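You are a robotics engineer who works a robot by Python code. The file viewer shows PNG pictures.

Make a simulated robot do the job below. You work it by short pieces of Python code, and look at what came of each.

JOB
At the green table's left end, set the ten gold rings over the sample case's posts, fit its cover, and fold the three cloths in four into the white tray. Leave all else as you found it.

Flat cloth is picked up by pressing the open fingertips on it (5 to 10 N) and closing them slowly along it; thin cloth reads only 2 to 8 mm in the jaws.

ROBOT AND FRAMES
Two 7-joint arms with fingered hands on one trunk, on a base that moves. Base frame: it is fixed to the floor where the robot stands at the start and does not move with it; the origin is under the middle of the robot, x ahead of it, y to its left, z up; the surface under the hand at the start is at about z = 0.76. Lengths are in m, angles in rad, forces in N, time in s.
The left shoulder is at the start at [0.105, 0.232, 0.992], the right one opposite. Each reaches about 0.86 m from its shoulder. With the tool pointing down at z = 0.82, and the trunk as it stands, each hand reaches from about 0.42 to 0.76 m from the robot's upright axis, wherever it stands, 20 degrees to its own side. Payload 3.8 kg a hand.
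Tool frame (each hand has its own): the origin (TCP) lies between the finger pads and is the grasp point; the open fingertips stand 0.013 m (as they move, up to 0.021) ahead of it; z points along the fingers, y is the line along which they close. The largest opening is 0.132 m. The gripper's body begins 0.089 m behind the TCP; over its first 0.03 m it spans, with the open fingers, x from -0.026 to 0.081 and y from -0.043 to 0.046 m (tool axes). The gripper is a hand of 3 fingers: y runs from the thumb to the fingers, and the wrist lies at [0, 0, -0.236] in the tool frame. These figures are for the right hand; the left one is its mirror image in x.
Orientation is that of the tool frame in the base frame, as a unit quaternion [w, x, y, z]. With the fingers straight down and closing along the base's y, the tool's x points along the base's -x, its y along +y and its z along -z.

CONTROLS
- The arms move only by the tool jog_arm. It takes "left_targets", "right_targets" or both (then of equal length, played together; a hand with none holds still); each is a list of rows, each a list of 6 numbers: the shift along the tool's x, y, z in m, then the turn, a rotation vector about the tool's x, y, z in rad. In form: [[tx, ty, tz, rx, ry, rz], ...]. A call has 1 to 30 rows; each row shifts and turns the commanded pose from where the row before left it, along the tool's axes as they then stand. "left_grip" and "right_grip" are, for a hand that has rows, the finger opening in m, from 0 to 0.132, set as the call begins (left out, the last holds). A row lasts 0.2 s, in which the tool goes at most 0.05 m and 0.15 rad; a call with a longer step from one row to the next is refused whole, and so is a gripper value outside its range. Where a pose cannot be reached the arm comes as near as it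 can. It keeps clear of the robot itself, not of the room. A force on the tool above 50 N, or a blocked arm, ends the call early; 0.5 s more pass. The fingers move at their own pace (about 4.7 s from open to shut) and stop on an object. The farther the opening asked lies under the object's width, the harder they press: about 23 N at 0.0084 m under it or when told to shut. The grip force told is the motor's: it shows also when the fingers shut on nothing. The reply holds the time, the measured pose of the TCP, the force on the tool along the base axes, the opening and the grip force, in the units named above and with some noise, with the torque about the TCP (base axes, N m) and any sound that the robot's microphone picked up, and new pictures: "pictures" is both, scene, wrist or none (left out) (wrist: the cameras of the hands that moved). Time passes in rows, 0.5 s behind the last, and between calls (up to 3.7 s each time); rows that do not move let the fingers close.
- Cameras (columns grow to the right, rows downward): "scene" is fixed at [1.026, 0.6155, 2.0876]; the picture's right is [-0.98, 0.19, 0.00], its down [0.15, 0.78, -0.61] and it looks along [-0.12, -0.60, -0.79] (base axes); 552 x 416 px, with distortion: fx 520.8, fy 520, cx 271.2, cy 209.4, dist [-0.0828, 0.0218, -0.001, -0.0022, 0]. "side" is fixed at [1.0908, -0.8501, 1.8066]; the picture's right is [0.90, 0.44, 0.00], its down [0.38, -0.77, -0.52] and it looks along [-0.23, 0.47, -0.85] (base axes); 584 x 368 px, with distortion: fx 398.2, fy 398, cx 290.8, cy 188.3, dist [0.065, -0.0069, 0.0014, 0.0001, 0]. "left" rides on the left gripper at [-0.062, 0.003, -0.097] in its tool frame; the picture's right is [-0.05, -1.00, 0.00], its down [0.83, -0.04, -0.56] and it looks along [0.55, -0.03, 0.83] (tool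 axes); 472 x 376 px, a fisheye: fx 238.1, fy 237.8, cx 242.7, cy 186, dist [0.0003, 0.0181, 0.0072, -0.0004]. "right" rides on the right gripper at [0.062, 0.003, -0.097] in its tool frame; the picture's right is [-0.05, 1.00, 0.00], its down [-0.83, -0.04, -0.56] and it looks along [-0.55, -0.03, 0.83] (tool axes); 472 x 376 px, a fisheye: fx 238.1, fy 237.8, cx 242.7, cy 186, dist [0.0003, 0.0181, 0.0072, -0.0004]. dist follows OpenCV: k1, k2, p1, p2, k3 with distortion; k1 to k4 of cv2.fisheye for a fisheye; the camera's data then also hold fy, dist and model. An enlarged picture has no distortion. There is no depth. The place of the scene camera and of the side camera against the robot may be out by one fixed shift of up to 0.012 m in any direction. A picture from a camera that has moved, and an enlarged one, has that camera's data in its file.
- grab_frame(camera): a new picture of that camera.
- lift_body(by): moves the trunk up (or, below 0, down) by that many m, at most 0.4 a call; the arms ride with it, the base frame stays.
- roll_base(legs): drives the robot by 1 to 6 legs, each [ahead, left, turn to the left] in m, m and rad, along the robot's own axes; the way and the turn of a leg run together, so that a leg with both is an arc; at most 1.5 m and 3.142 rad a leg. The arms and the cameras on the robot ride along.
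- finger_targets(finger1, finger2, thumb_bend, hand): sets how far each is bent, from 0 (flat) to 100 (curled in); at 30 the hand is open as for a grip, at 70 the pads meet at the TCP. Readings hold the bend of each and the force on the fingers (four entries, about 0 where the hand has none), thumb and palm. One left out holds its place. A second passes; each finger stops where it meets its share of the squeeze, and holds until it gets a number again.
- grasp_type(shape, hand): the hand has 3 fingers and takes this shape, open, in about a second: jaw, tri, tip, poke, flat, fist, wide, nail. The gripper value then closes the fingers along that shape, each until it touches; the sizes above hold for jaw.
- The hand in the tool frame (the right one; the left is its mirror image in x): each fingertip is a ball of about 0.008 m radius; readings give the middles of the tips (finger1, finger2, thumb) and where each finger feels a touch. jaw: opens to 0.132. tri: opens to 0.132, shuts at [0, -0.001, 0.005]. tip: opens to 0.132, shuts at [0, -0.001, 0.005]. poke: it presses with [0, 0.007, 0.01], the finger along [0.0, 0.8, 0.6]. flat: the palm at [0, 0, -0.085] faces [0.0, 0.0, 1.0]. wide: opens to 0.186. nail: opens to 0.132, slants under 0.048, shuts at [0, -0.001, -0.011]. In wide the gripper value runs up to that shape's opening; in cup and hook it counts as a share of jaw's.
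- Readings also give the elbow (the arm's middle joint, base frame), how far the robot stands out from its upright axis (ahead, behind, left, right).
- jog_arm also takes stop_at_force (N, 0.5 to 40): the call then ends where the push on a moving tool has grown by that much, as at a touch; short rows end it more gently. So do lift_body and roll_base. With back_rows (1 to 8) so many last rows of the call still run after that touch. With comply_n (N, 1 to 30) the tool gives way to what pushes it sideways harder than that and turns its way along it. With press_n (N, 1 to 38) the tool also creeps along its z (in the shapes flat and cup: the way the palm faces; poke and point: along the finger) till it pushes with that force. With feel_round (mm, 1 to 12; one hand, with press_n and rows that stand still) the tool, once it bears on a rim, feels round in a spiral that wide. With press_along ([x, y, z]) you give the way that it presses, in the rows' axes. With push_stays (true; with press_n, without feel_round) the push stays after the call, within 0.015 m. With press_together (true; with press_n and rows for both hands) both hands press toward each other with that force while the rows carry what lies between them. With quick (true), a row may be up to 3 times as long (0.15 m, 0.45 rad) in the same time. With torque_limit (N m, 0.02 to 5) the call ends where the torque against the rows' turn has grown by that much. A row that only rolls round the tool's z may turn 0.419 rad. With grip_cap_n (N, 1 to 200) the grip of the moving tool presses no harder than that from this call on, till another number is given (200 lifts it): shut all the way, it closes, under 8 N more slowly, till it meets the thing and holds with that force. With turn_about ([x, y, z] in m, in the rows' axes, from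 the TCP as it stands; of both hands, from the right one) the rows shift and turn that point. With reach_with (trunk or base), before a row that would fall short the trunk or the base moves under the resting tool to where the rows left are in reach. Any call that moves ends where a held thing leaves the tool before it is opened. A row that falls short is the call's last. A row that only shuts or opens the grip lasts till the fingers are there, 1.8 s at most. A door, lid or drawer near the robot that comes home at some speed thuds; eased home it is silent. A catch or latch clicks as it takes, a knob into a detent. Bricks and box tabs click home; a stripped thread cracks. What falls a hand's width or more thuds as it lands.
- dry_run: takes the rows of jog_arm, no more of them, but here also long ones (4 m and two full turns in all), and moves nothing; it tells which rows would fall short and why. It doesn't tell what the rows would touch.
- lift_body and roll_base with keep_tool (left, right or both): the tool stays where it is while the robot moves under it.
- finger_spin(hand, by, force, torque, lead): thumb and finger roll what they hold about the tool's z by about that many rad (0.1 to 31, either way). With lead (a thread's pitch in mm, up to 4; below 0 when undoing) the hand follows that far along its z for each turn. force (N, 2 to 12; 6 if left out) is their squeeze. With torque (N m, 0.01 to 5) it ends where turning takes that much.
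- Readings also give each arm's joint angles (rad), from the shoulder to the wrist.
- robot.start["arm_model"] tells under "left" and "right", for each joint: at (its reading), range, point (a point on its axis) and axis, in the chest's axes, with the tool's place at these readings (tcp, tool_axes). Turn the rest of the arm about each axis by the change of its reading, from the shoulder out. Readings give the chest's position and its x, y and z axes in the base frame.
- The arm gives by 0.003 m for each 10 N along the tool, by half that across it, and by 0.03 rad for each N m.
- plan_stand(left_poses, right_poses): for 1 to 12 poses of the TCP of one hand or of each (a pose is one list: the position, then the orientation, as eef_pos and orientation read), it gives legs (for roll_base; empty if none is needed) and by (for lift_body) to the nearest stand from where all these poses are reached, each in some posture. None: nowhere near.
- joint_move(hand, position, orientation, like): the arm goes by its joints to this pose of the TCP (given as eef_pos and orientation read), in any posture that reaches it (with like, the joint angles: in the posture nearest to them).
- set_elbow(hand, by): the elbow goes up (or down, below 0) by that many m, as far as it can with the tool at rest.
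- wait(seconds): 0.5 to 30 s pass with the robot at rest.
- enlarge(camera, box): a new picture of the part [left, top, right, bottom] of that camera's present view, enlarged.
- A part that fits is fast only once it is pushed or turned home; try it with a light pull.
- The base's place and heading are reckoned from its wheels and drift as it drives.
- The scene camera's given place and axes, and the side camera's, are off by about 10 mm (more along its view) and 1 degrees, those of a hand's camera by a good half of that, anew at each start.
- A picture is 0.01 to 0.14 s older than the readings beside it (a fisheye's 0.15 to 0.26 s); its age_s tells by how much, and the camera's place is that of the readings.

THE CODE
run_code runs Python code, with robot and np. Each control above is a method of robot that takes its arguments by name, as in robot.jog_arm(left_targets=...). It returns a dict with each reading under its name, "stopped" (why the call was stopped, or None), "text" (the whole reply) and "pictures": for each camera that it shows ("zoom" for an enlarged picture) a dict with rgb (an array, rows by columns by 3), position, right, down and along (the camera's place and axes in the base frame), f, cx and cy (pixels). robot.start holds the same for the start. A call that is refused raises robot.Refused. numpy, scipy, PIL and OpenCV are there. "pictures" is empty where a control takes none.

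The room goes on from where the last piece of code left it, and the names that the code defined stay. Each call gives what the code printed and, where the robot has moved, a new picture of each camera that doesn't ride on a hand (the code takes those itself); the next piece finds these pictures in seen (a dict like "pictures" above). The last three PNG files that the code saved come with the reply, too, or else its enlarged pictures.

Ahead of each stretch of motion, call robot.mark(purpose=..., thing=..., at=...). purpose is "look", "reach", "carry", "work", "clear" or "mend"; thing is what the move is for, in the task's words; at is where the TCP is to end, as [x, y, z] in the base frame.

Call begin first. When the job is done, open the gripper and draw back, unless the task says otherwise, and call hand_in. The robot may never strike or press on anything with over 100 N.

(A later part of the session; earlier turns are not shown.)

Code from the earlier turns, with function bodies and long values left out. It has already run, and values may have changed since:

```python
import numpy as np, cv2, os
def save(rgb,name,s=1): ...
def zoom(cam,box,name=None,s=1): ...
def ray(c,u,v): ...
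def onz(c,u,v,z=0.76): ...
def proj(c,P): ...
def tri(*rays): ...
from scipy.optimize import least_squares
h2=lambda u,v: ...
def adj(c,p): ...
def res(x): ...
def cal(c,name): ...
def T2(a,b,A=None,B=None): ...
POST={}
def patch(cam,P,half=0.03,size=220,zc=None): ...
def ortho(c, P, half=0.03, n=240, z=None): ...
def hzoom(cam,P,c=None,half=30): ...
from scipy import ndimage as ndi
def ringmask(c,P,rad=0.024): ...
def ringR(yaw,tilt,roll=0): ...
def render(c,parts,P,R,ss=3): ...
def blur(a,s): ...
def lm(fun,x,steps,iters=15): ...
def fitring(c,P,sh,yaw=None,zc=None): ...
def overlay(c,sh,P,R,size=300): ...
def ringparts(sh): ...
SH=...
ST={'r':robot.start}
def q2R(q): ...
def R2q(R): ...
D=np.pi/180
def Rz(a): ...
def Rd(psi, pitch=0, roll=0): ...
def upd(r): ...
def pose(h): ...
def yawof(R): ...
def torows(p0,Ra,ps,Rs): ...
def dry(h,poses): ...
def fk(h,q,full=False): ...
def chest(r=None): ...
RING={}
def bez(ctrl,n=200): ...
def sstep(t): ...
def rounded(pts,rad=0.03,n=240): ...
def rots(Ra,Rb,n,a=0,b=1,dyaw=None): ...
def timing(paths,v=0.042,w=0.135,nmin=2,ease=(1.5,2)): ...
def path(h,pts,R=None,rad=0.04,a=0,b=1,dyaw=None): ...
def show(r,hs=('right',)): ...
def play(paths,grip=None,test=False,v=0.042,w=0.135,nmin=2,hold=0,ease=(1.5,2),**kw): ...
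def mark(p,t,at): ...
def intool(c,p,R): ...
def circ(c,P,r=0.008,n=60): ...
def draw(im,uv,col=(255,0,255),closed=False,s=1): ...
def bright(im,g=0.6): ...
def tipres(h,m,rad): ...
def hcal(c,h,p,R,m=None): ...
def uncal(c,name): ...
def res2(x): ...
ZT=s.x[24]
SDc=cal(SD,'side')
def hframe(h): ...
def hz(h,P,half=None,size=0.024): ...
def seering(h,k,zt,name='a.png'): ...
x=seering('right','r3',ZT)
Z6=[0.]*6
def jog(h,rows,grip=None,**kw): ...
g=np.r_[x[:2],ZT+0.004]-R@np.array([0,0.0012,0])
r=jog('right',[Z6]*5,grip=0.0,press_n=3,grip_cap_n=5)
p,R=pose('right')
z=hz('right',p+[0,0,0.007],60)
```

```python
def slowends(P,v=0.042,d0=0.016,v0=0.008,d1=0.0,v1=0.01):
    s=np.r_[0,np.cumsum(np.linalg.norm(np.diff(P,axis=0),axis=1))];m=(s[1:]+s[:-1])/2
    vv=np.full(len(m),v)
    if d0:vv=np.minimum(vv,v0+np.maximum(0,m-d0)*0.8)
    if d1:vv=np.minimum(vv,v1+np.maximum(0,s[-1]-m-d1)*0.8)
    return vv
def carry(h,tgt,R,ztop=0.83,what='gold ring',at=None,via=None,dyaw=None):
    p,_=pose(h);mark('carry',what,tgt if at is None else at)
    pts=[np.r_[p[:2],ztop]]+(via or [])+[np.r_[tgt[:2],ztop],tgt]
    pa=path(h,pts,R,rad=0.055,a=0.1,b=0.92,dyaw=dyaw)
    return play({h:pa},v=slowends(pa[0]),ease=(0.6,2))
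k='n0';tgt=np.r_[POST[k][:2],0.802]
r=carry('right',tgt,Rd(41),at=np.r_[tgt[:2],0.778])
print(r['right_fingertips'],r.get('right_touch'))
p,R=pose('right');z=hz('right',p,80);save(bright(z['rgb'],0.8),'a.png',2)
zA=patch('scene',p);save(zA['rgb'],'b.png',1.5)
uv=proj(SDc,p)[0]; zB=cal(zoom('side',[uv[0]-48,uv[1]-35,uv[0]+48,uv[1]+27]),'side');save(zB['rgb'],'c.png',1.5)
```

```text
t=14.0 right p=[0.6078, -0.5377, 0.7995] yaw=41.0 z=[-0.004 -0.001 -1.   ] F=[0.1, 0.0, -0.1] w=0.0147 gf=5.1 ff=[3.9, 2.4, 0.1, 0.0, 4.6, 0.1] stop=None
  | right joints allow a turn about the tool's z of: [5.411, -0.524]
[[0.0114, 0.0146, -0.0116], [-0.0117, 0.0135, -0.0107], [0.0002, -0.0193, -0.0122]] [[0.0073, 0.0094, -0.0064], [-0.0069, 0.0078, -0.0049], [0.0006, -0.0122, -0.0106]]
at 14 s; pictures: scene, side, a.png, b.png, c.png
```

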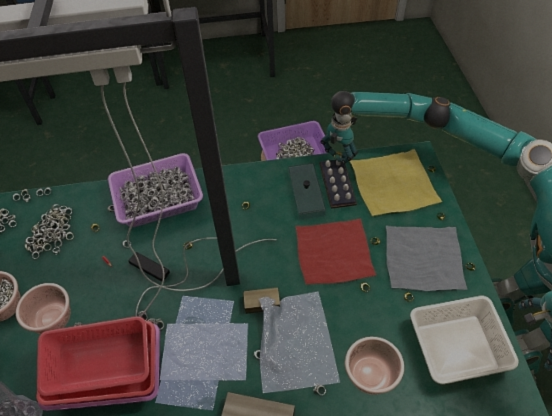

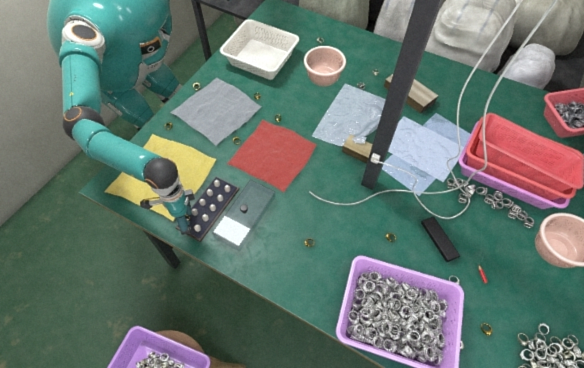

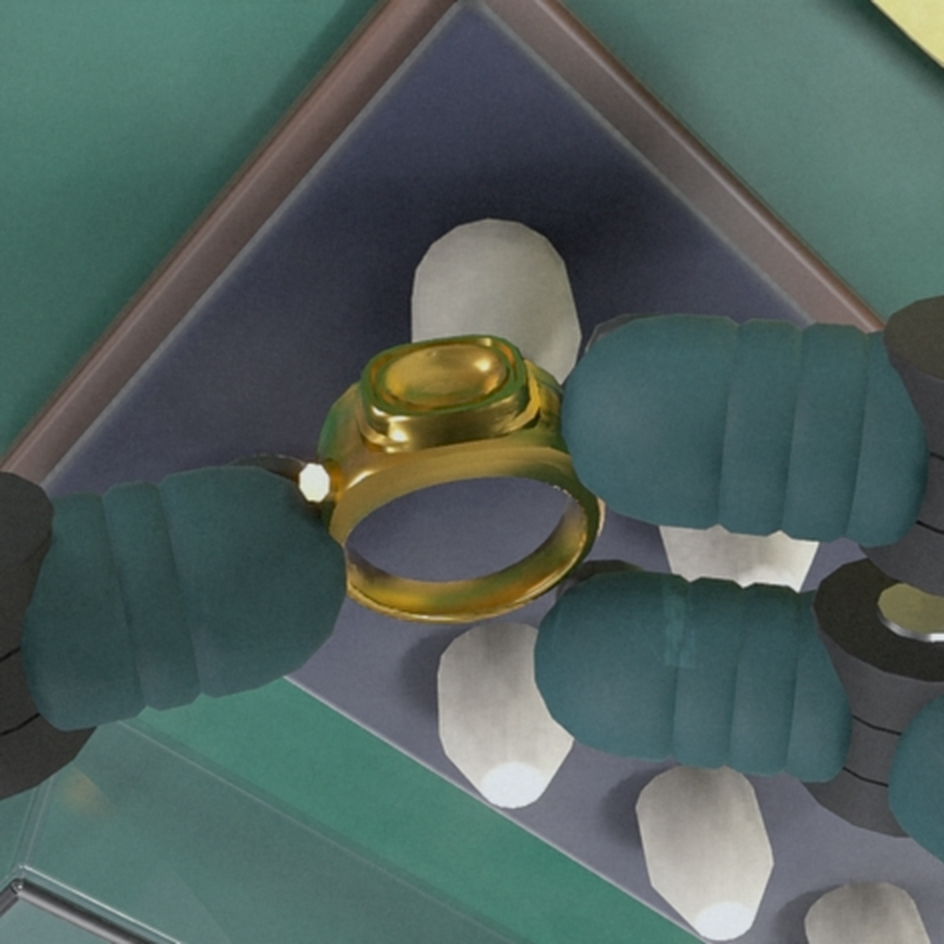

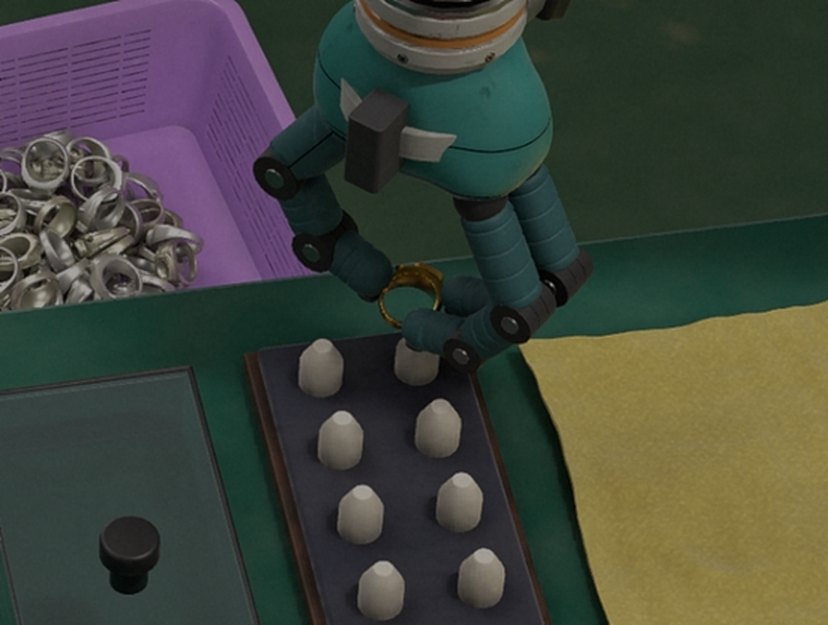

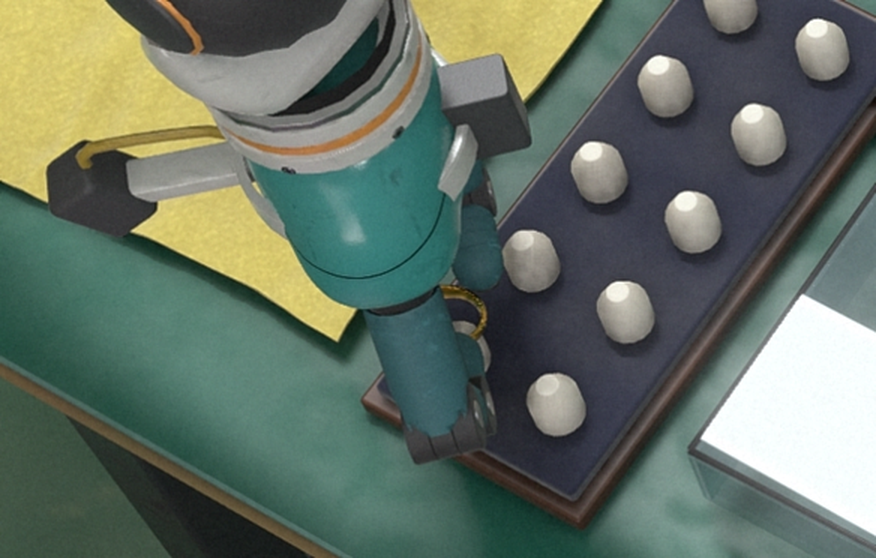

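```python
PK=['n0','n1','n2','n3','n4','f0','f1','f2','f3','f4']
PITCH=0.0373
GRID={k:np.array([(-0.5 if k[0]=='n' else 0.5)*PITCH,(int(k[1])-2)*PITCH,0]) for k in PK}
s_=least_squares(lambda x:np.concatenate([x[:3]+Rz(x[3])@GRID[k]-POST[k] for k in PK]),[0.63,-0.46,0.79,0]);CASE=s_.x.copy();print(CASE,CASE[3]/D,np.abs(s_.fun).max())
def postpos(k,case=None): c=CASE if case is None else case;return c[:3]+Rz(c[3])@GRID[k]
_t=np.linspace(0,2*np.pi,20,endpoint=False)
def postpts(sh=(0.0035,0.0084,0.008,0.020)): return np.concatenate([np.stack([rr*np.cos(_t),rr*np.sin(_t),0*_t+dz],1) for dz,rr in[(0,sh[0]),(-sh[2],sh[1]),(-sh[3],sh[1])]])
PSH=np.array([0.0035,0.0084,0.008,0.020])
def hullmask(c,ptsets,shape,ss=3):
    im=np.zeros((shape[0]*ss,shape[1]*ss),np.uint8)
    for pts in ptsets:
        if ((pts-c['position'])@c['along']).min()<0.01:continue
        uv=np.round(np.clip((proj(c,pts)+.5)*ss-.5,-5000,5000)*16).astype(np.int32);cv2.fillConvexPoly(im,cv2.convexHull(uv),255,8,4)
    return cv2.resize(im,(shape[1],shape[0]),interpolation=cv2.INTER_AREA).astype(np.float32)/255
_sph=np.array([[np.cos(a)*np.cos(b),np.sin(a)*np.cos(b),np.sin(b)] for a in np.linspace(0,2*np.pi,12,endpoint=False) for b in np.linspace(-1.3,1.3,7)])
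def fingersets(h,m=0.0006):
    p,R=pose(h);out=[]
    for i,t in enumerate(ST['r'][h+'_fingertips']):
        t=np.array(t);sg=-1 if i==2 else 1;rr=(0.0088 if i==2 else 0.008)+m
        d=t+np.array([0,sg*0.02,-0.0075 if i==2 else -0.0105]);e=d+np.array([0,sg*0.02,-0.022])
        out.append(np.concatenate([t+rr*_sph,d+(rr+0.003)*_sph])@R.T+p);out.append(np.concatenate([e+(rr+0.004)*_sph,d+(rr+0.003)*_sph])@R.T+p)
    return out
def shrink(c,k):
    d={a:c[a] for a in('position','right','down','along')};im=np.asarray(c['rgb']).astype(np.float32)
    W,H=int(round(im.shape[1]*k)),int(round(im.shape[0]*k));k=W/im.shape[1]
    d.update(f=c['f']*k,cx=(c['cx']+.5)*k-.5,cy=(c['cy']+.5)*k-.5,rgb=cv2.resize(im,(W,H),interpolation=cv2.INTER_AREA));return d
def crop(c,P,rad):
    uv=proj(c,P)[0];rp=int(rad*c['f']/((np.array(P)-c['position'])@c['along']))+2;u0,v0=int(uv[0])-rp,int(uv[1])-rp;pad=2*rp+300
    im=np.pad(np.asarray(c['rgb']),((pad,pad),(pad,pad),(0,0)));d=dict(c);d.update(cx=c['cx']-u0,cy=c['cy']-v0,rgb=im[v0+pad:v0+pad+2*rp,u0+pad:u0+pad+2*rp]);return d
def classes(c):
    im=c['rgb'];r,g,b=im[...,0],im[...,1],im[...,2]
    gold=np.clip(((r-b)/(g+12)-0.2)/0.2,0,1);gold=np.maximum(gold,np.clip(((g-b)/(g+12)-0.25)/0.2,0,1))
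    teal=((g-r)/(g+5)>0.17)&(gold<0.5)
    return gold,teal
def heldring(h,c,P,yaw,free=True,tilt=None,roll=0):
    c=crop(c,P,0.024);c=shrink(c,min(1,150/c['rgb'].shape[0]));gold,teal=classes(c)
    if free: occ=hullmask(c,fingersets(h),gold.shape)>0.05
    else: occ=ndi.binary_dilation(teal&(c['rgb'][...,2]>c['rgb'][...,1]*0.93),iterations=1)
    yy,xx=np.mgrid[:gold.shape[0],:gold.shape[1]];n=gold.shape[0]
    c['m']=gold.astype(np.float32);c['valid']=((~occ)|(gold>0.8))&(np.hypot(xx-n/2,yy-n/2)<n*0.47);parts=ringparts(SH)
    x=np.array([P[0],P[1],yaw,SH[-1] if tilt is None else tilt,roll])
    for s in(4,1.2):
        if free:
            f=lambda x:np.r_[blur((render(c,parts,np.r_[x[:2],P[2]],ringR(*x[2:]))-c['m'])*c['valid'],s).ravel(),(x[3]-SH[-1])/0.1,x[4]/0.1]
            x,e=lm(f,x,[0.0002,0.0002,0.04,0.03,0.03],10)
        else:
            f=lambda y:blur((render(c,parts,np.r_[y[:2],P[2]],ringR(*x[2:]))-c['m'])*c['valid'],s).ravel()
            y,e=lm(f,x[:2],[0.0002,0.0002],10);x[:2]=y
    return x,e,overlay(c,SH,np.r_[x[:2],P[2]],ringR(*x[2:]),400)
def fitcase(h,c,case,near,dof=(0,1),rad=0.065,hand=True,k=0.5):
    c=shrink(c,k);im=c['rgb'];gold,teal=classes(c);shp=gold.shape
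    ks=[q for q in PK if np.linalg.norm(postpos(q,case)[:2]-near[:2])<rad]
    pp=postpts(PSH);m0=hullmask(c,[pp+postpos(q,case) for q in ks],shp)
    rb=im[...,0]/(im[...,2]+1)
    m=np.clip((rb-0.86)/0.1,0,1) if hand else np.clip((rb-0.92)/0.16,0,1)
    occ=ndi.binary_dilation((gold>0.6)|(teal&(im[...,2]>im[...,1]*0.93)),iterations=2)|(hullmask(c,fingersets(h,0.001 if hand else 0.003),shp)>0.05)
    rpx=c['f']*0.006/np.linalg.norm(near-c['position'])
    valid=(~occ)&(ndi.distance_transform_edt(m0<0.5)<rpx)
    x0=np.array(case,float);dof=list(dof);st=np.array([0.0002,0.0002,0.0003,0.004])
    def full(y):x=x0.copy();x[dof]=y;return x
    y=x0[dof]
    for s in(4,1.0):
        f=lambda y:blur((hullmask(c,[pp+postpos(q,full(y)) for q in ks],shp)-m)*valid,s).ravel();y,e=lm(f,y,st[dof],10)
    x=full(y);o=cv2.resize(bright(im,0.8),None,fx=2,fy=2,interpolation=cv2.INTER_CUBIC)
    mm=cv2.resize(hullmask(c,[pp+postpos(q,x) for q in ks],shp),None,fx=2,fy=2)>0.5;o[mm^ndi.binary_erosion(mm)]=(255,0,255)
    return x,e,o,(m*valid*200+(~valid)*60).astype(np.uint8)
def fit400(im,H=472):
    im=np.asarray(im);im=np.repeat(im[...,None],3,2) if im.ndim==2 else im
    return cv2.resize(im.astype(np.uint8),(int(im.shape[1]*H/im.shape[0]),H))
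p,R=pose('right');Pr=p+R@np.array([0,0,-0.0075])
xr,e,o1=heldring('right',z,Pr,221*D);print('hand ring',xr,xr[2:]/D,e,R.T@(np.r_[xr[:2],Pr[2]]-p))
xc,e,o2,m2=fitcase('right',z,CASE,postpos('n0'),rad=0.09);print('hand case',xc,xc-CASE,e)
xc4,e,o2b,_=fitcase('right',z,xc,postpos('n0'),dof=(0,1,2,3),rad=0.09);print('hand case 4dof',xc4,xc4-CASE,e,postpos('n0',xc4))
xs,e,o3=heldring('right',zA,Pr,xr[2],False,xr[3],xr[4]);print('scene ring',xs,e)
xcs,e,o4,m4=fitcase('right',zA,CASE,postpos('n0'),rad=0.09,hand=False,k=1);print('scene case',xcs-CASE,e)
print('ring-post hand',(xr[:2]-postpos('n0',xc)[:2])*1000,'scene',(xs[:2]-postpos('n0',xcs)[:2])*1000)
save(np.hstack([fit400(o1),fit400(o2),fit400(m2)]),'a.png');save(np.hstack([fit400(o3),fit400(o4[300:700,300:800]),fit400(m4[150:350,150:400])]),'b.png')
```

```text
[ 0.6315 -0.4647  0.791  -0.0657] -3.764162753008997 0.00036535338813825646
hand ring [ 0.6073 -0.5394  3.9008  0.1911  0.1074] [223.4985  10.9487   6.1518] 68.89174738795934 [ 0.0015 -0.0009 -0.0075]
hand case [ 0.6255 -0.4655  0.791  -0.0657] [-0.0059 -0.0008  0.      0.    ] 131.20152282714844
hand case 4dof [ 0.6267 -0.464   0.7873 -0.0666] [-0.0048  0.0006 -0.0037 -0.0009] 120.8077163696289 [ 0.6031 -0.5372  0.7873]
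scene ring [ 0.6118 -0.5408  3.9008  0.1911  0.1074] 37.52669906616211
scene case [-0.0006 -0.0001  0.      0.    ] 44.170955657958984
ring-post hand [ 5.3236 -0.6523] scene [ 4.383  -2.8188]
at 14 s; pictures: a.png, b.png
```

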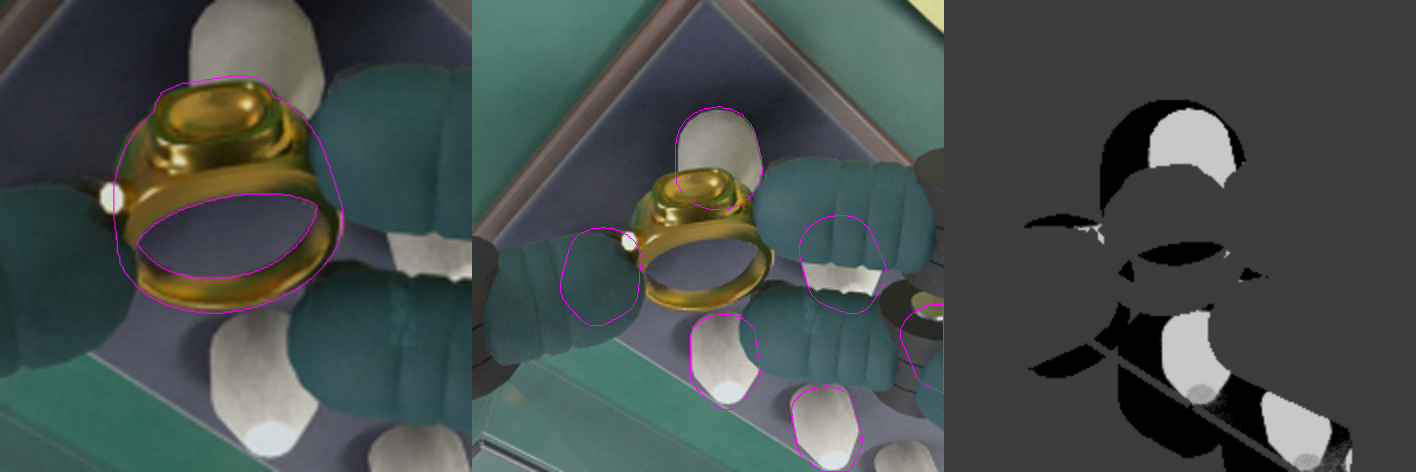

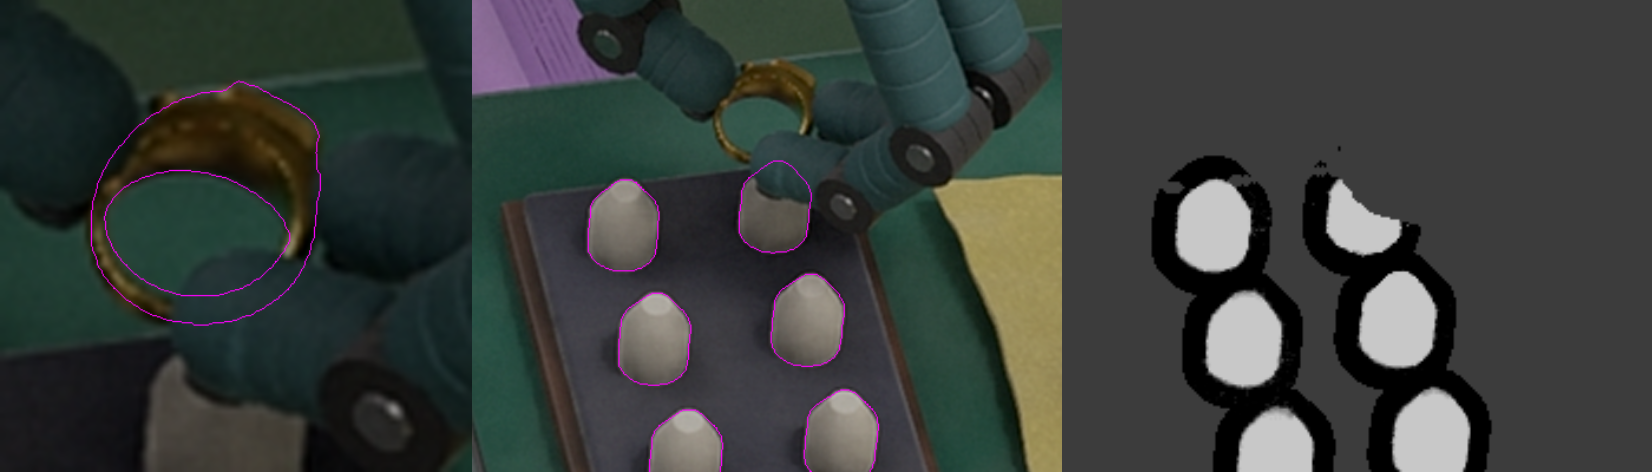

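```python
p,R=pose('right');t=p+np.array([-0.0047,0.0014,0]);t[2]=0.7765
r=play({'right':path('right',[np.r_[t[:2],0.792],t],rad=0.008)},v=0.005,ease=(1,1),stop_at_force=2.5)
print(r['right_fingertips'],r.get('right_touch'))
p,R=pose('right');z=hz('right',p,80);save(bright(z['rgb'],0.8),'a.png',1.5)
zA=patch('scene',p);save(zA['rgb'],'b.png',1.5)
```

```text
t=15.5 right p=[0.6035, -0.537, 0.7775] yaw=41.0 z=[-0.003 -0.003 -1.   ] F=[-0.1, -0.2, -0.1] w=0.0147 gf=4.6 ff=[3.7, 2.3, 0.1, 0.0, 4.6, 0.0] stop=None
  | right joints allow a turn about the tool's z of: [5.236, -0.524]
[[0.0114, 0.0146, -0.0116], [-0.0117, 0.0135, -0.0107], [0.0002, -0.0193, -0.0122]] [[0.0069, 0.0089, -0.0059], [-0.0074, 0.0077, -0.0044], [0.0001, -0.0121, -0.0112]]
at 16 s; pictures: scene, side, a.png, b.png
```

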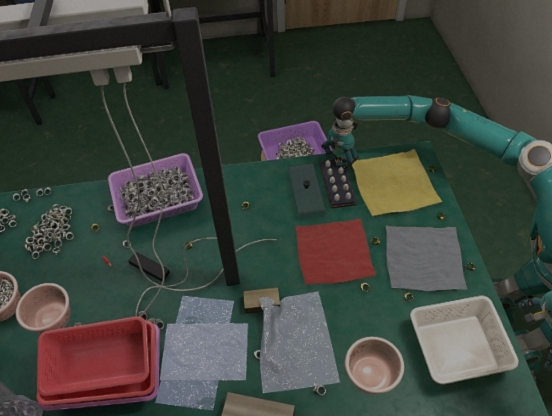

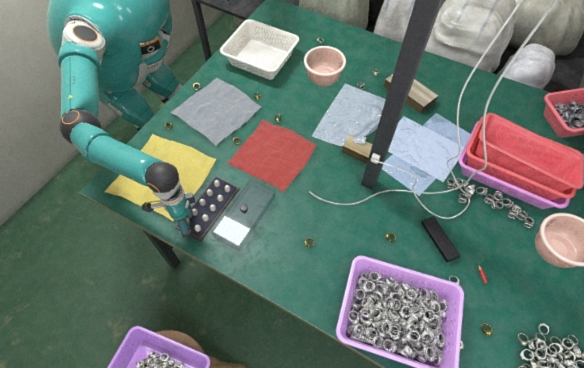

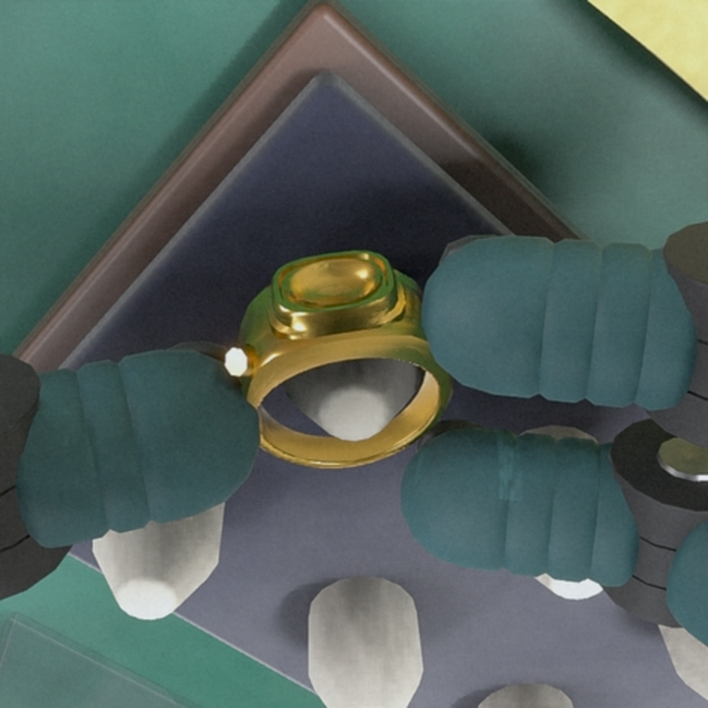

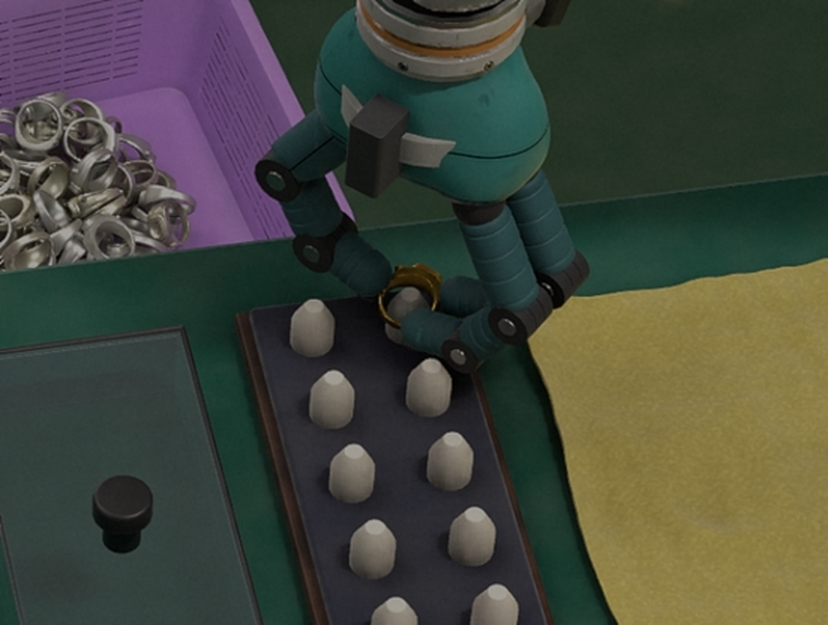

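```python
def release(h,what='gold ring',g=0.034):
    p,R=pose(h);mark('clear',what,p+[0,0,0.04]);r=jog(h,[Z6],grip=g)
    z=hz(h,p,80);return bright(z['rgb'],0.8)
def nearest(a,ref): return a+180*round((ref-a)/180)
def tohover(h,k,psi,zt,ztop=0.835,hov=0.035,via=None,other=None,dyaw=None,test=True):
    p,_=pose(h);R=Rd(psi);t=np.r_[RING[k][:2],zt+hov]
    pa=path(h,[np.r_[p[:2],ztop]]+(via or [])+[np.r_[t[:2],ztop],t],R,rad=0.05,a=0.08,b=0.92,dyaw=dyaw)
    ps_={h:pa};ps_.update(other or {})
    if test and not play(ps_,test=True):return None
    mark('reach','gold ring',np.r_[t[:2],zt-0.003]);return play(ps_)
im=release('right');save(im,'b.png',1.5)
r=tohover('right','r4',RING['r4'][2]-180,ZT)
x=seering('right','r4',ZT)
zA=patch('scene',postpos('n1'));save(zA['rgb'],'c.png',1.5)
```

```text
t=16.9 right p=[0.6036, -0.5369, 0.7778] yaw=41.0 z=[-0.003 -0.003 -1.   ] F=[-0.1, -0.1, 0.0] w=0.0322 gf=0.1 ff=[0.0, 0.0, 0.0, 0.0, 0.0, 0.1] stop=None
  | right joints allow a turn about the tool's z of: [5.236, -0.524]
14 rows: every row is in reach
t=20.2 right p=[0.5834, -0.2121, 0.7911] yaw=-33.2 z=[ 0.006  0.007 -1.   ] F=[-0.3, -0.1, 0.1] w=0.0322 gf=0.0 ff=[0.1, 0.0, 0.0, 0.0, 0.1, 0.1] stop=None
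  | right joints allow a turn about the tool's z of: [3.142, -2.793]
ring r4 seen [ 0.5822 -0.2128] 148.1 err 43.8 shift mm [-2.22   -0.1101]
at 20 s; pictures: scene, side, b.png, a.png, c.png
```

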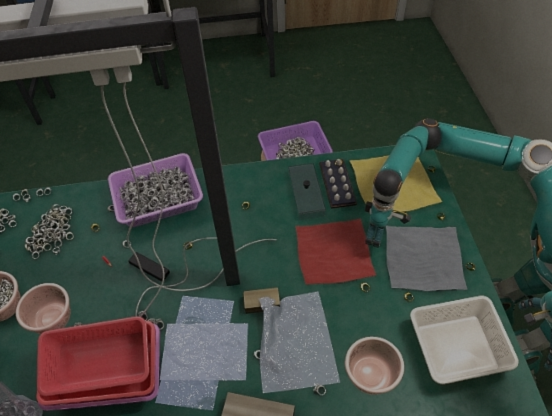

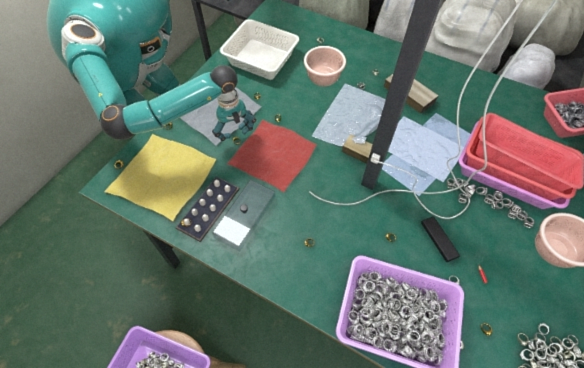

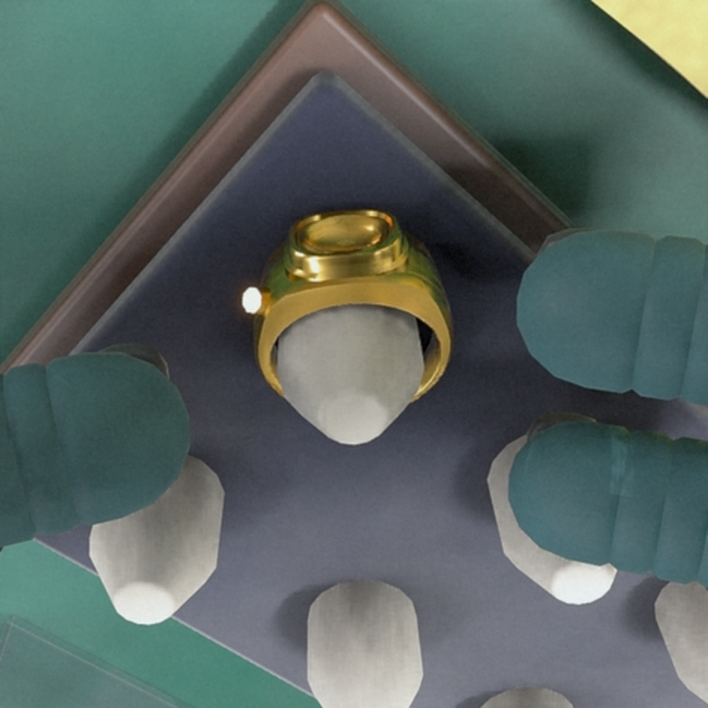

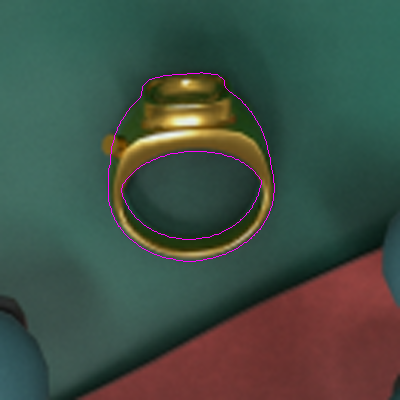

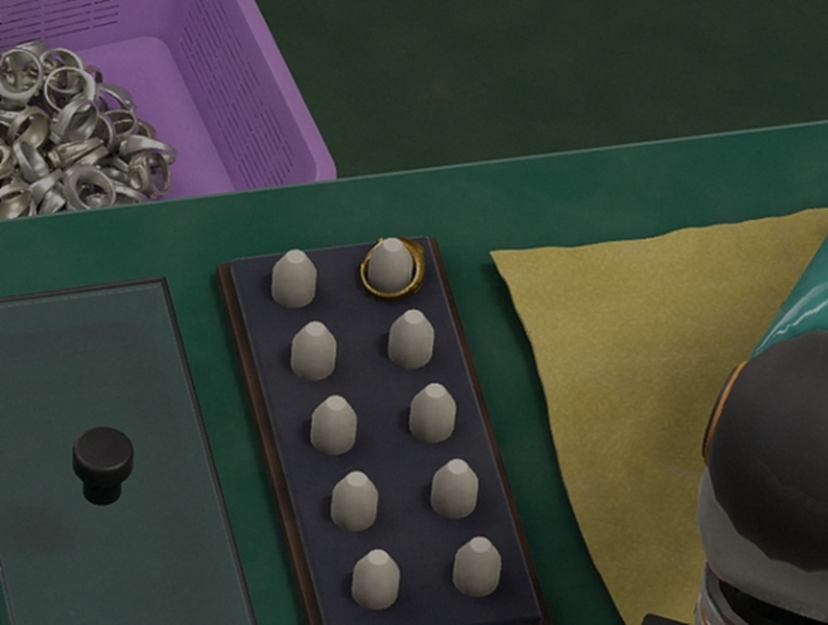

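```python
g=robot.grab_frame(camera='right');print(g.keys(),g['text'],g['pictures']['right']['age_s'],g['pictures']['right']['position'])
p,R=pose('right');print(p+R@np.array([0.062,0.003,-0.097]))
def landing(h,x,psi,zt,name='a.png'):
    R=Rd(psi);g=np.r_[x[:2],zt-0.003]-R@np.array([0,0.0012,0]);z=hz(h,np.r_[x[:2],zt],size=0.05);im=bright(z['rgb'],0.8).copy()
    for t in ST['r'][h+'_fingertips']:
        c=g+R@np.array(t);c[2]=zt;draw(im,proj(z,c+0.004*np.stack([np.cos(_t),np.sin(_t),0*_t],1)),closed=True)
    save(im,name,1.5)
x=seering('right','r4',ZT,'b.png');landing('right',x,x[2]-180,ZT)
```

```text
dict_keys(['stopped', 'text', 'taken', 'pictures']) taken 0.18 [ 0.533  -0.1755  0.8879]
[ 0.5326 -0.1762  0.888 ]
ring r4 seen [ 0.5822 -0.2128] 147.7 err 44.5 shift mm [-2.2299 -0.106 ]
at 20 s; pictures: b.png, a.png
```

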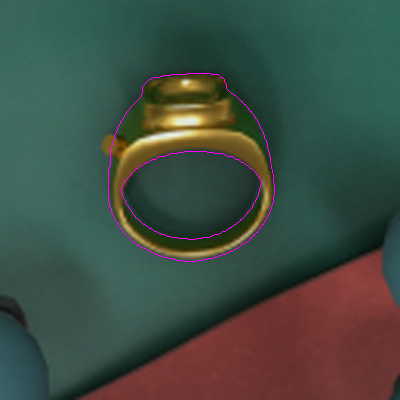

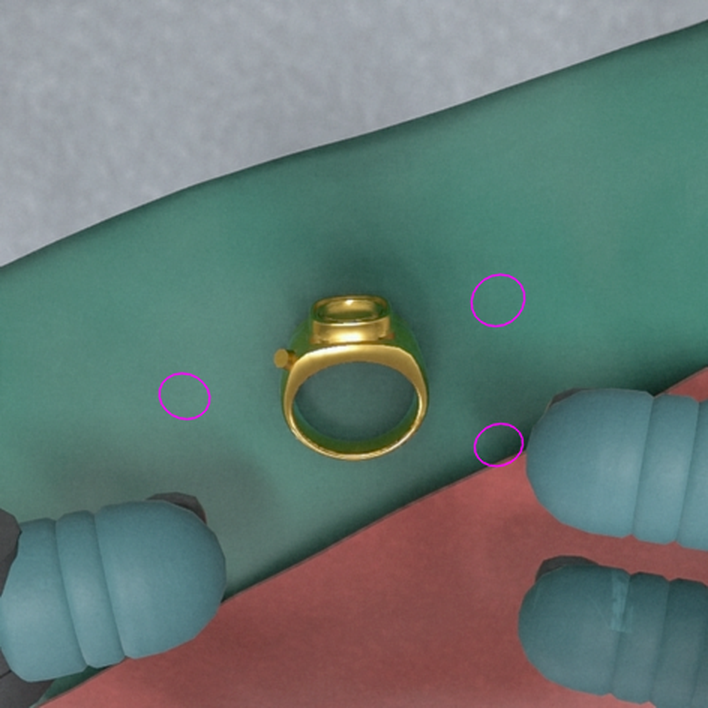

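```python
def camside(h): return 1 if h=='right' else -1
def touchdown(h,n=3,rows=7):
    for i in range(3):
        r=jog(h,[Z6]*(rows if i==0 else 4),press_n=n)
        if r[h+'_ft_force'][2]>0.6*n:break
    return r
def grasp_ring(h,x,psi,zt):
    R=Rd(psi);g=np.r_[x[:2],zt+0.0005]-R@np.array([-0.0008*camside(h),0.0012,0])
    mark('reach','gold ring',g-[0,0,0.0035])
    play({h:path(h,[g+[0,0,0.018],g],R,rad=0.015,b=0.6)},v=0.015)
    r=touchdown(h);zc=r[h+'_eef_pos'][2]+0.003
    r=jog(h,[Z6]*4,grip=0.0,press_n=3,grip_cap_n=5)
    print('table z',zc,'tips',r[h+'_fingertips'])
    ok=0.012<r[h+'_grip_width']<0.021 and r[h+'_grip_force']>3
    return ok,zc
OFF={'right':np.array([-0.0047,0.0005,0])}
def measure(h,k,hy,scene=True):
    p,R=pose(h);z=hz(h,p,80);Pr=p+R@np.array([0,0,-0.0075])
    xr,e,o1=heldring(h,z,Pr,hy*D);rt=R.T@(np.r_[xr[:2],Pr[2]]-p);print('held ring in tool mm',rt*1000,'yaw,tilt,roll',xr[2:]/D,round(e))
    c0=CASE.copy();c0[:3]+=OFF[h]
    xc,e,o2,m2=fitcase(h,z,c0,postpos(k,c0),rad=0.085);d=(xr[:2]-postpos(k,xc)[:2]);print('hand: case shift',(xc-CASE)[:3]*1000,round(e),'ring-post',d*1000)
    ims=[fit400(o1),fit400(o2)];out=[d,0.0]
    if scene:
        zA=patch('scene',p)
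        xs,e,o3=heldring(h,zA,Pr,xr[2],False,xr[3],xr[4]);xcs,e2,o4,m4=fitcase(h,zA,CASE,postpos(k),rad=0.12,hand=False,k=1)
        ds=xs[:2]-postpos(k,xcs)[:2];print('scene: case shift',(xcs-CASE)[:2]*1000,round(e),round(e2),'ring-post',ds*1000)
        sh=(z['position']-Pr);sh=sh[:2]/sh[2];sc=(zA['position']-Pr);sc=sc[:2]/sc[2];A=(sc-sh)
        dz=(A@(d-ds))/(A@A+(0.7/2.0)**2);dd=0.6*(d+sh*dz)+0.4*(ds+sc*dz);print('both: dz',dz*1000,'ring-post',dd*1000,'resid',(d+sh*dz-ds-sc*dz)*1000);out=[dd,dz]
        ims.append(fit400(o3))
        save(bright(zA['rgb'],0.8),'b.png',1.5)
    save(np.hstack(ims),'a.png');return d,out[0],out[1]
def lower(h,d,dz=0.0,depth=0.0105):
    p,R=pose(h);t=p-np.r_[d,0];t[2]=CASE[2]+OFF[h][2]-0.003-dz-depth
    mark('carry','gold ring',t)
    r=play({h:path(h,[np.r_[t[:2],t[2]+0.015],t],rad=0.008)},v=0.005,ease=(1,1),stop_at_force=2.5)
    p,R=pose(h);z=hz(h,p,80);return r,bright(z['rgb'],0.8)
def topost(h,k,psi,**kw):
    R=Rd(psi);t=postpos(k)+OFF[h]-R@np.array([0.0012*camside(h),-0.0008,0]);t[2]+=0.011
    return carry(h,t,R,at=t-[0,0,0.024],**kw)
ok,zc=grasp_ring('right',x,-26,ZT)
if ok:
    r=topost('right','n1',-49)
    d,dd,dz=measure('right','n1',x[2]+26-49)
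```

```text
t=21.5 right p=[0.5807, -0.2136, 0.7566] yaw=-25.9 z=[-0.004  0.001 -1.   ] F=[-0.1, 0.1, 0.1] w=0.0322 gf=0.0 ff=[0.0, 0.1, 0.0, 0.1, 0.1, 0.0] stop=None
  | right joints allow a turn about the tool's z of: [3.316, -2.618]
t=23.1 right p=[0.5805, -0.2138, 0.751] yaw=-26.0 z=[-0.004  0.001 -1.   ] F=[-0.4, -0.5, 3.4] w=0.0337 gf=0.0 ff=[0.7, 1.2, 0.1, 0.0, 1.6, 0.0] stop=None
  | right joints allow a turn about the tool's z of: [3.316, -2.618]
t=25.1 right p=[0.5806, -0.2133, 0.7506] yaw=-26.0 z=[-0.004  0.001 -1.   ] F=[0.2, -0.6, 4.0] w=0.016 gf=5.1 ff=[3.9, 3.0, 0.0, 0.0, 6.0, 0.0] stop=None
  | right joints allow a turn about the tool's z of: [3.316, -2.618]
table z 0.754 tips [[0.0117, 0.0147, -0.0113], [-0.0121, 0.0145, -0.0111], [0.0006, -0.0184, -0.013]]
t=28.1 right p=[0.6082, -0.5011, 0.8009] yaw=-49.0 z=[-0.001 -0.006 -1.   ] F=[-0.1, 0.1, 0.3] w=0.0154 gf=5.1 ff=[2.5, 2.1, 0.0, 0.0, 4.0, 0.1] stop=None
  | right joints allow a turn about the tool's z of: [3.665, -2.269]
held ring in tool mm [ 0.0537 -0.4387 -7.4982] yaw,tilt,roll [125.6138  11.7954   7.4563] 128
hand: case shift [-5.9888  1.4343  0.    ] 171 ring-post [ 3.4124 -2.0871]
scene: case shift [-0.5202 -0.1545] 162 56 ring-post [ 1.3759 -4.7153]
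both: dz 2.9040300545385307 ring-post [ 2.1747 -1.1941] resid [-0.2517  1.6574]
at 28 s; pictures: scene, side, b.png, a.png
```

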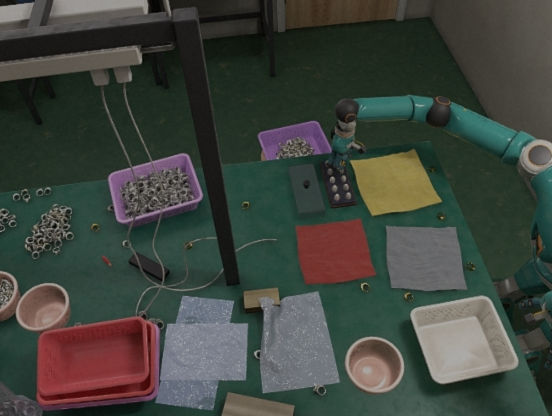

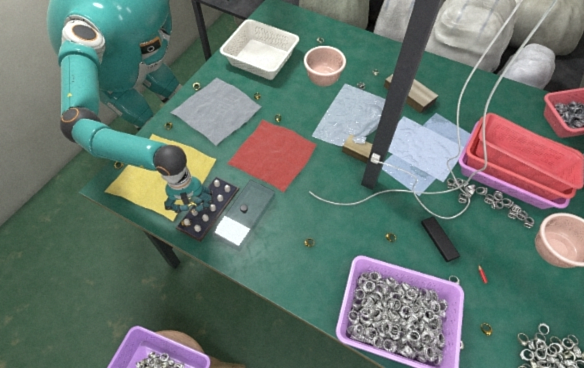

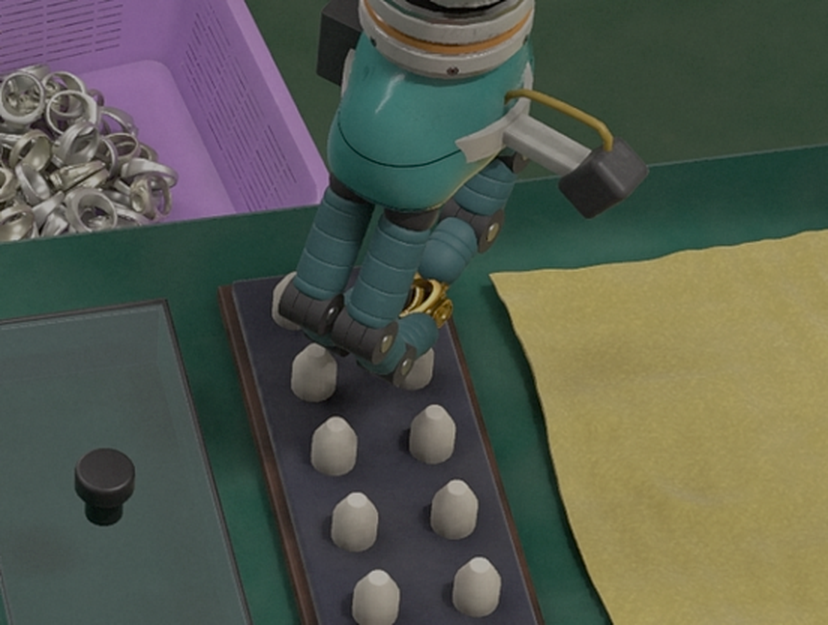

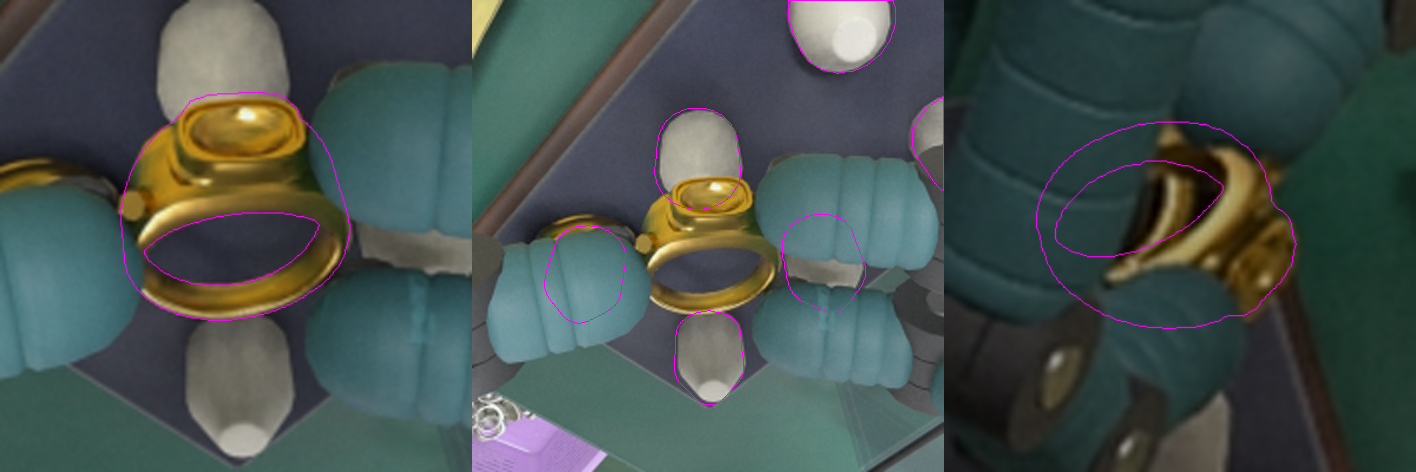

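```python
OFF['right']=np.array([-0.0047,0.0002,-0.0024])
d,dd,dz=measure('right','n1',125.6,scene=False)
r,im=lower('right',d)
ims=[im]
if not r['stopped']:
    ims.append(release('right'))
save(np.hstack(ims),'b.png',1.3)
```

```text
held ring in tool mm [ 0.0557 -0.4271 -7.4983] yaw,tilt,roll [125.7755  11.8114   7.4457] 128
hand: case shift [-5.1039  0.8297 -2.4   ] 68 ring-post [ 2.5349 -1.4734]
t=29.9 right p=[0.6058, -0.4996, 0.7759] yaw=-48.9 z=[ 0.002 -0.001 -1.   ] F=[0.0, 0.0, 0.0] w=0.0153 gf=4.9 ff=[2.9, 2.1, 0.0, 0.0, 4.4, 0.0] stop=None
  | right joints allow a turn about the tool's z of: [3.665, -2.269]
t=31.2 right p=[0.6058, -0.4996, 0.7759] yaw=-48.9 z=[ 0.002 -0.001 -1.   ] F=[-0.1, 0.1, 0.0] w=0.0328 gf=0.1 ff=[0.0, 0.0, 0.0, 0.1, 0.0, 0.1] stop=None
  | right joints allow a turn about the tool's z of: [3.665, -2.269]
at 31 s; pictures: scene, side, a.png, b.png
```

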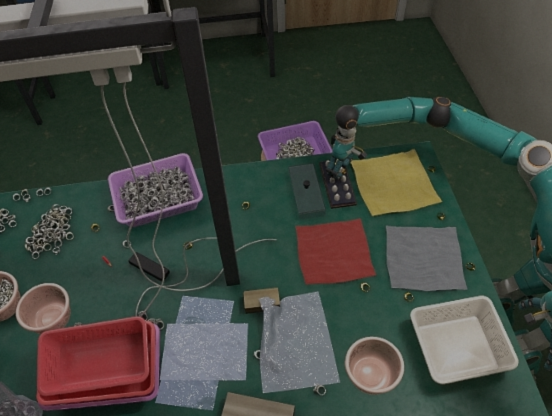

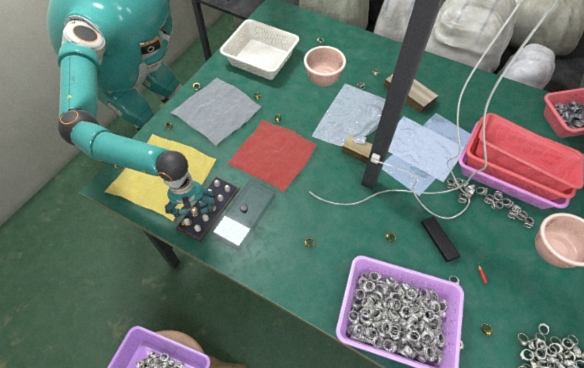

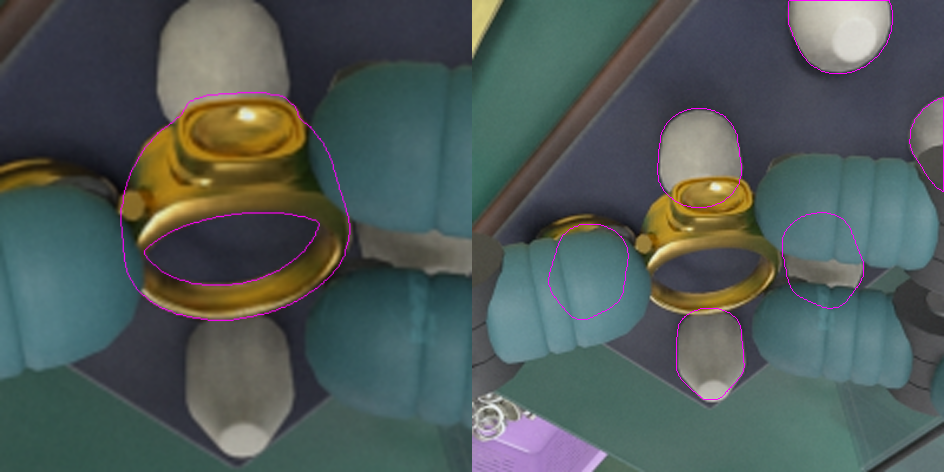

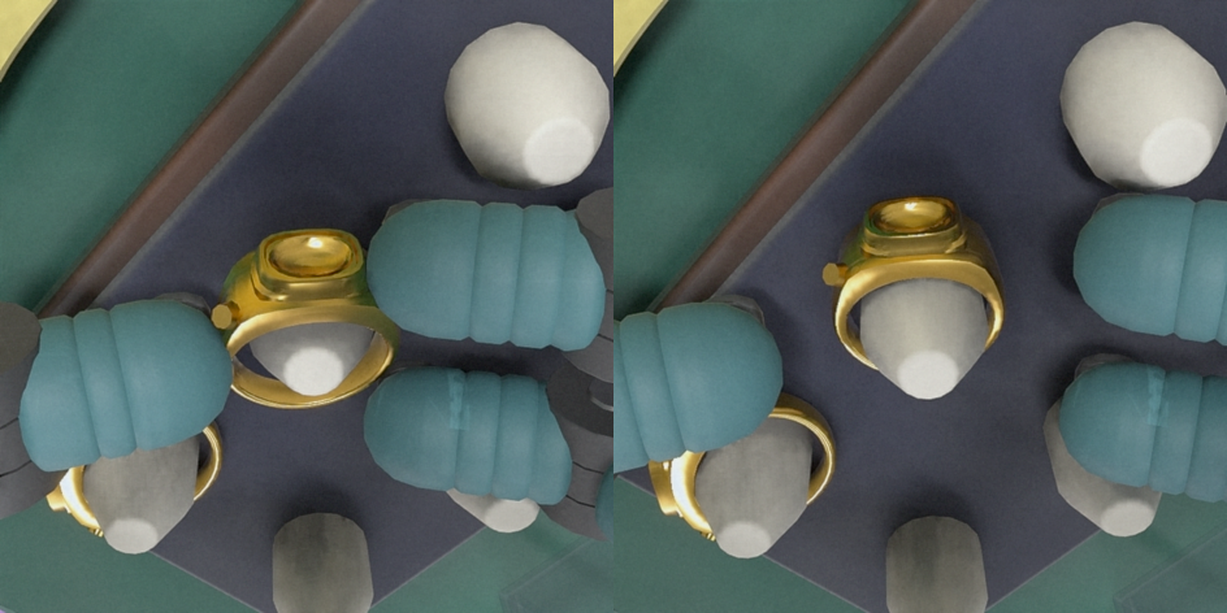

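```python
r=tohover('right','r1',RING['r1'][2]-180,ZT)
x=seering('right','r1',ZT,'b.png');landing('right',x,x[2]-180,ZT)
```

```text
11 rows: every row is in reach
t=33.9 right p=[0.2992, -0.4554, 0.791] yaw=-80.5 z=[-0.004 -0.005 -1.   ] F=[0.1, -0.3, 0.2] w=0.033 gf=0.0 ff=[0.0, 0.0, 0.1, 0.1, 0.0, 0.1] stop=None
  | right joints allow a turn about the tool's z of: [2.967, -3.142]
ring r1 seen [ 0.2994 -0.4565] 99.9 err 60.5 shift mm [-0.0637 -0.5842]
at 34 s; pictures: scene, side, b.png, a.png
```

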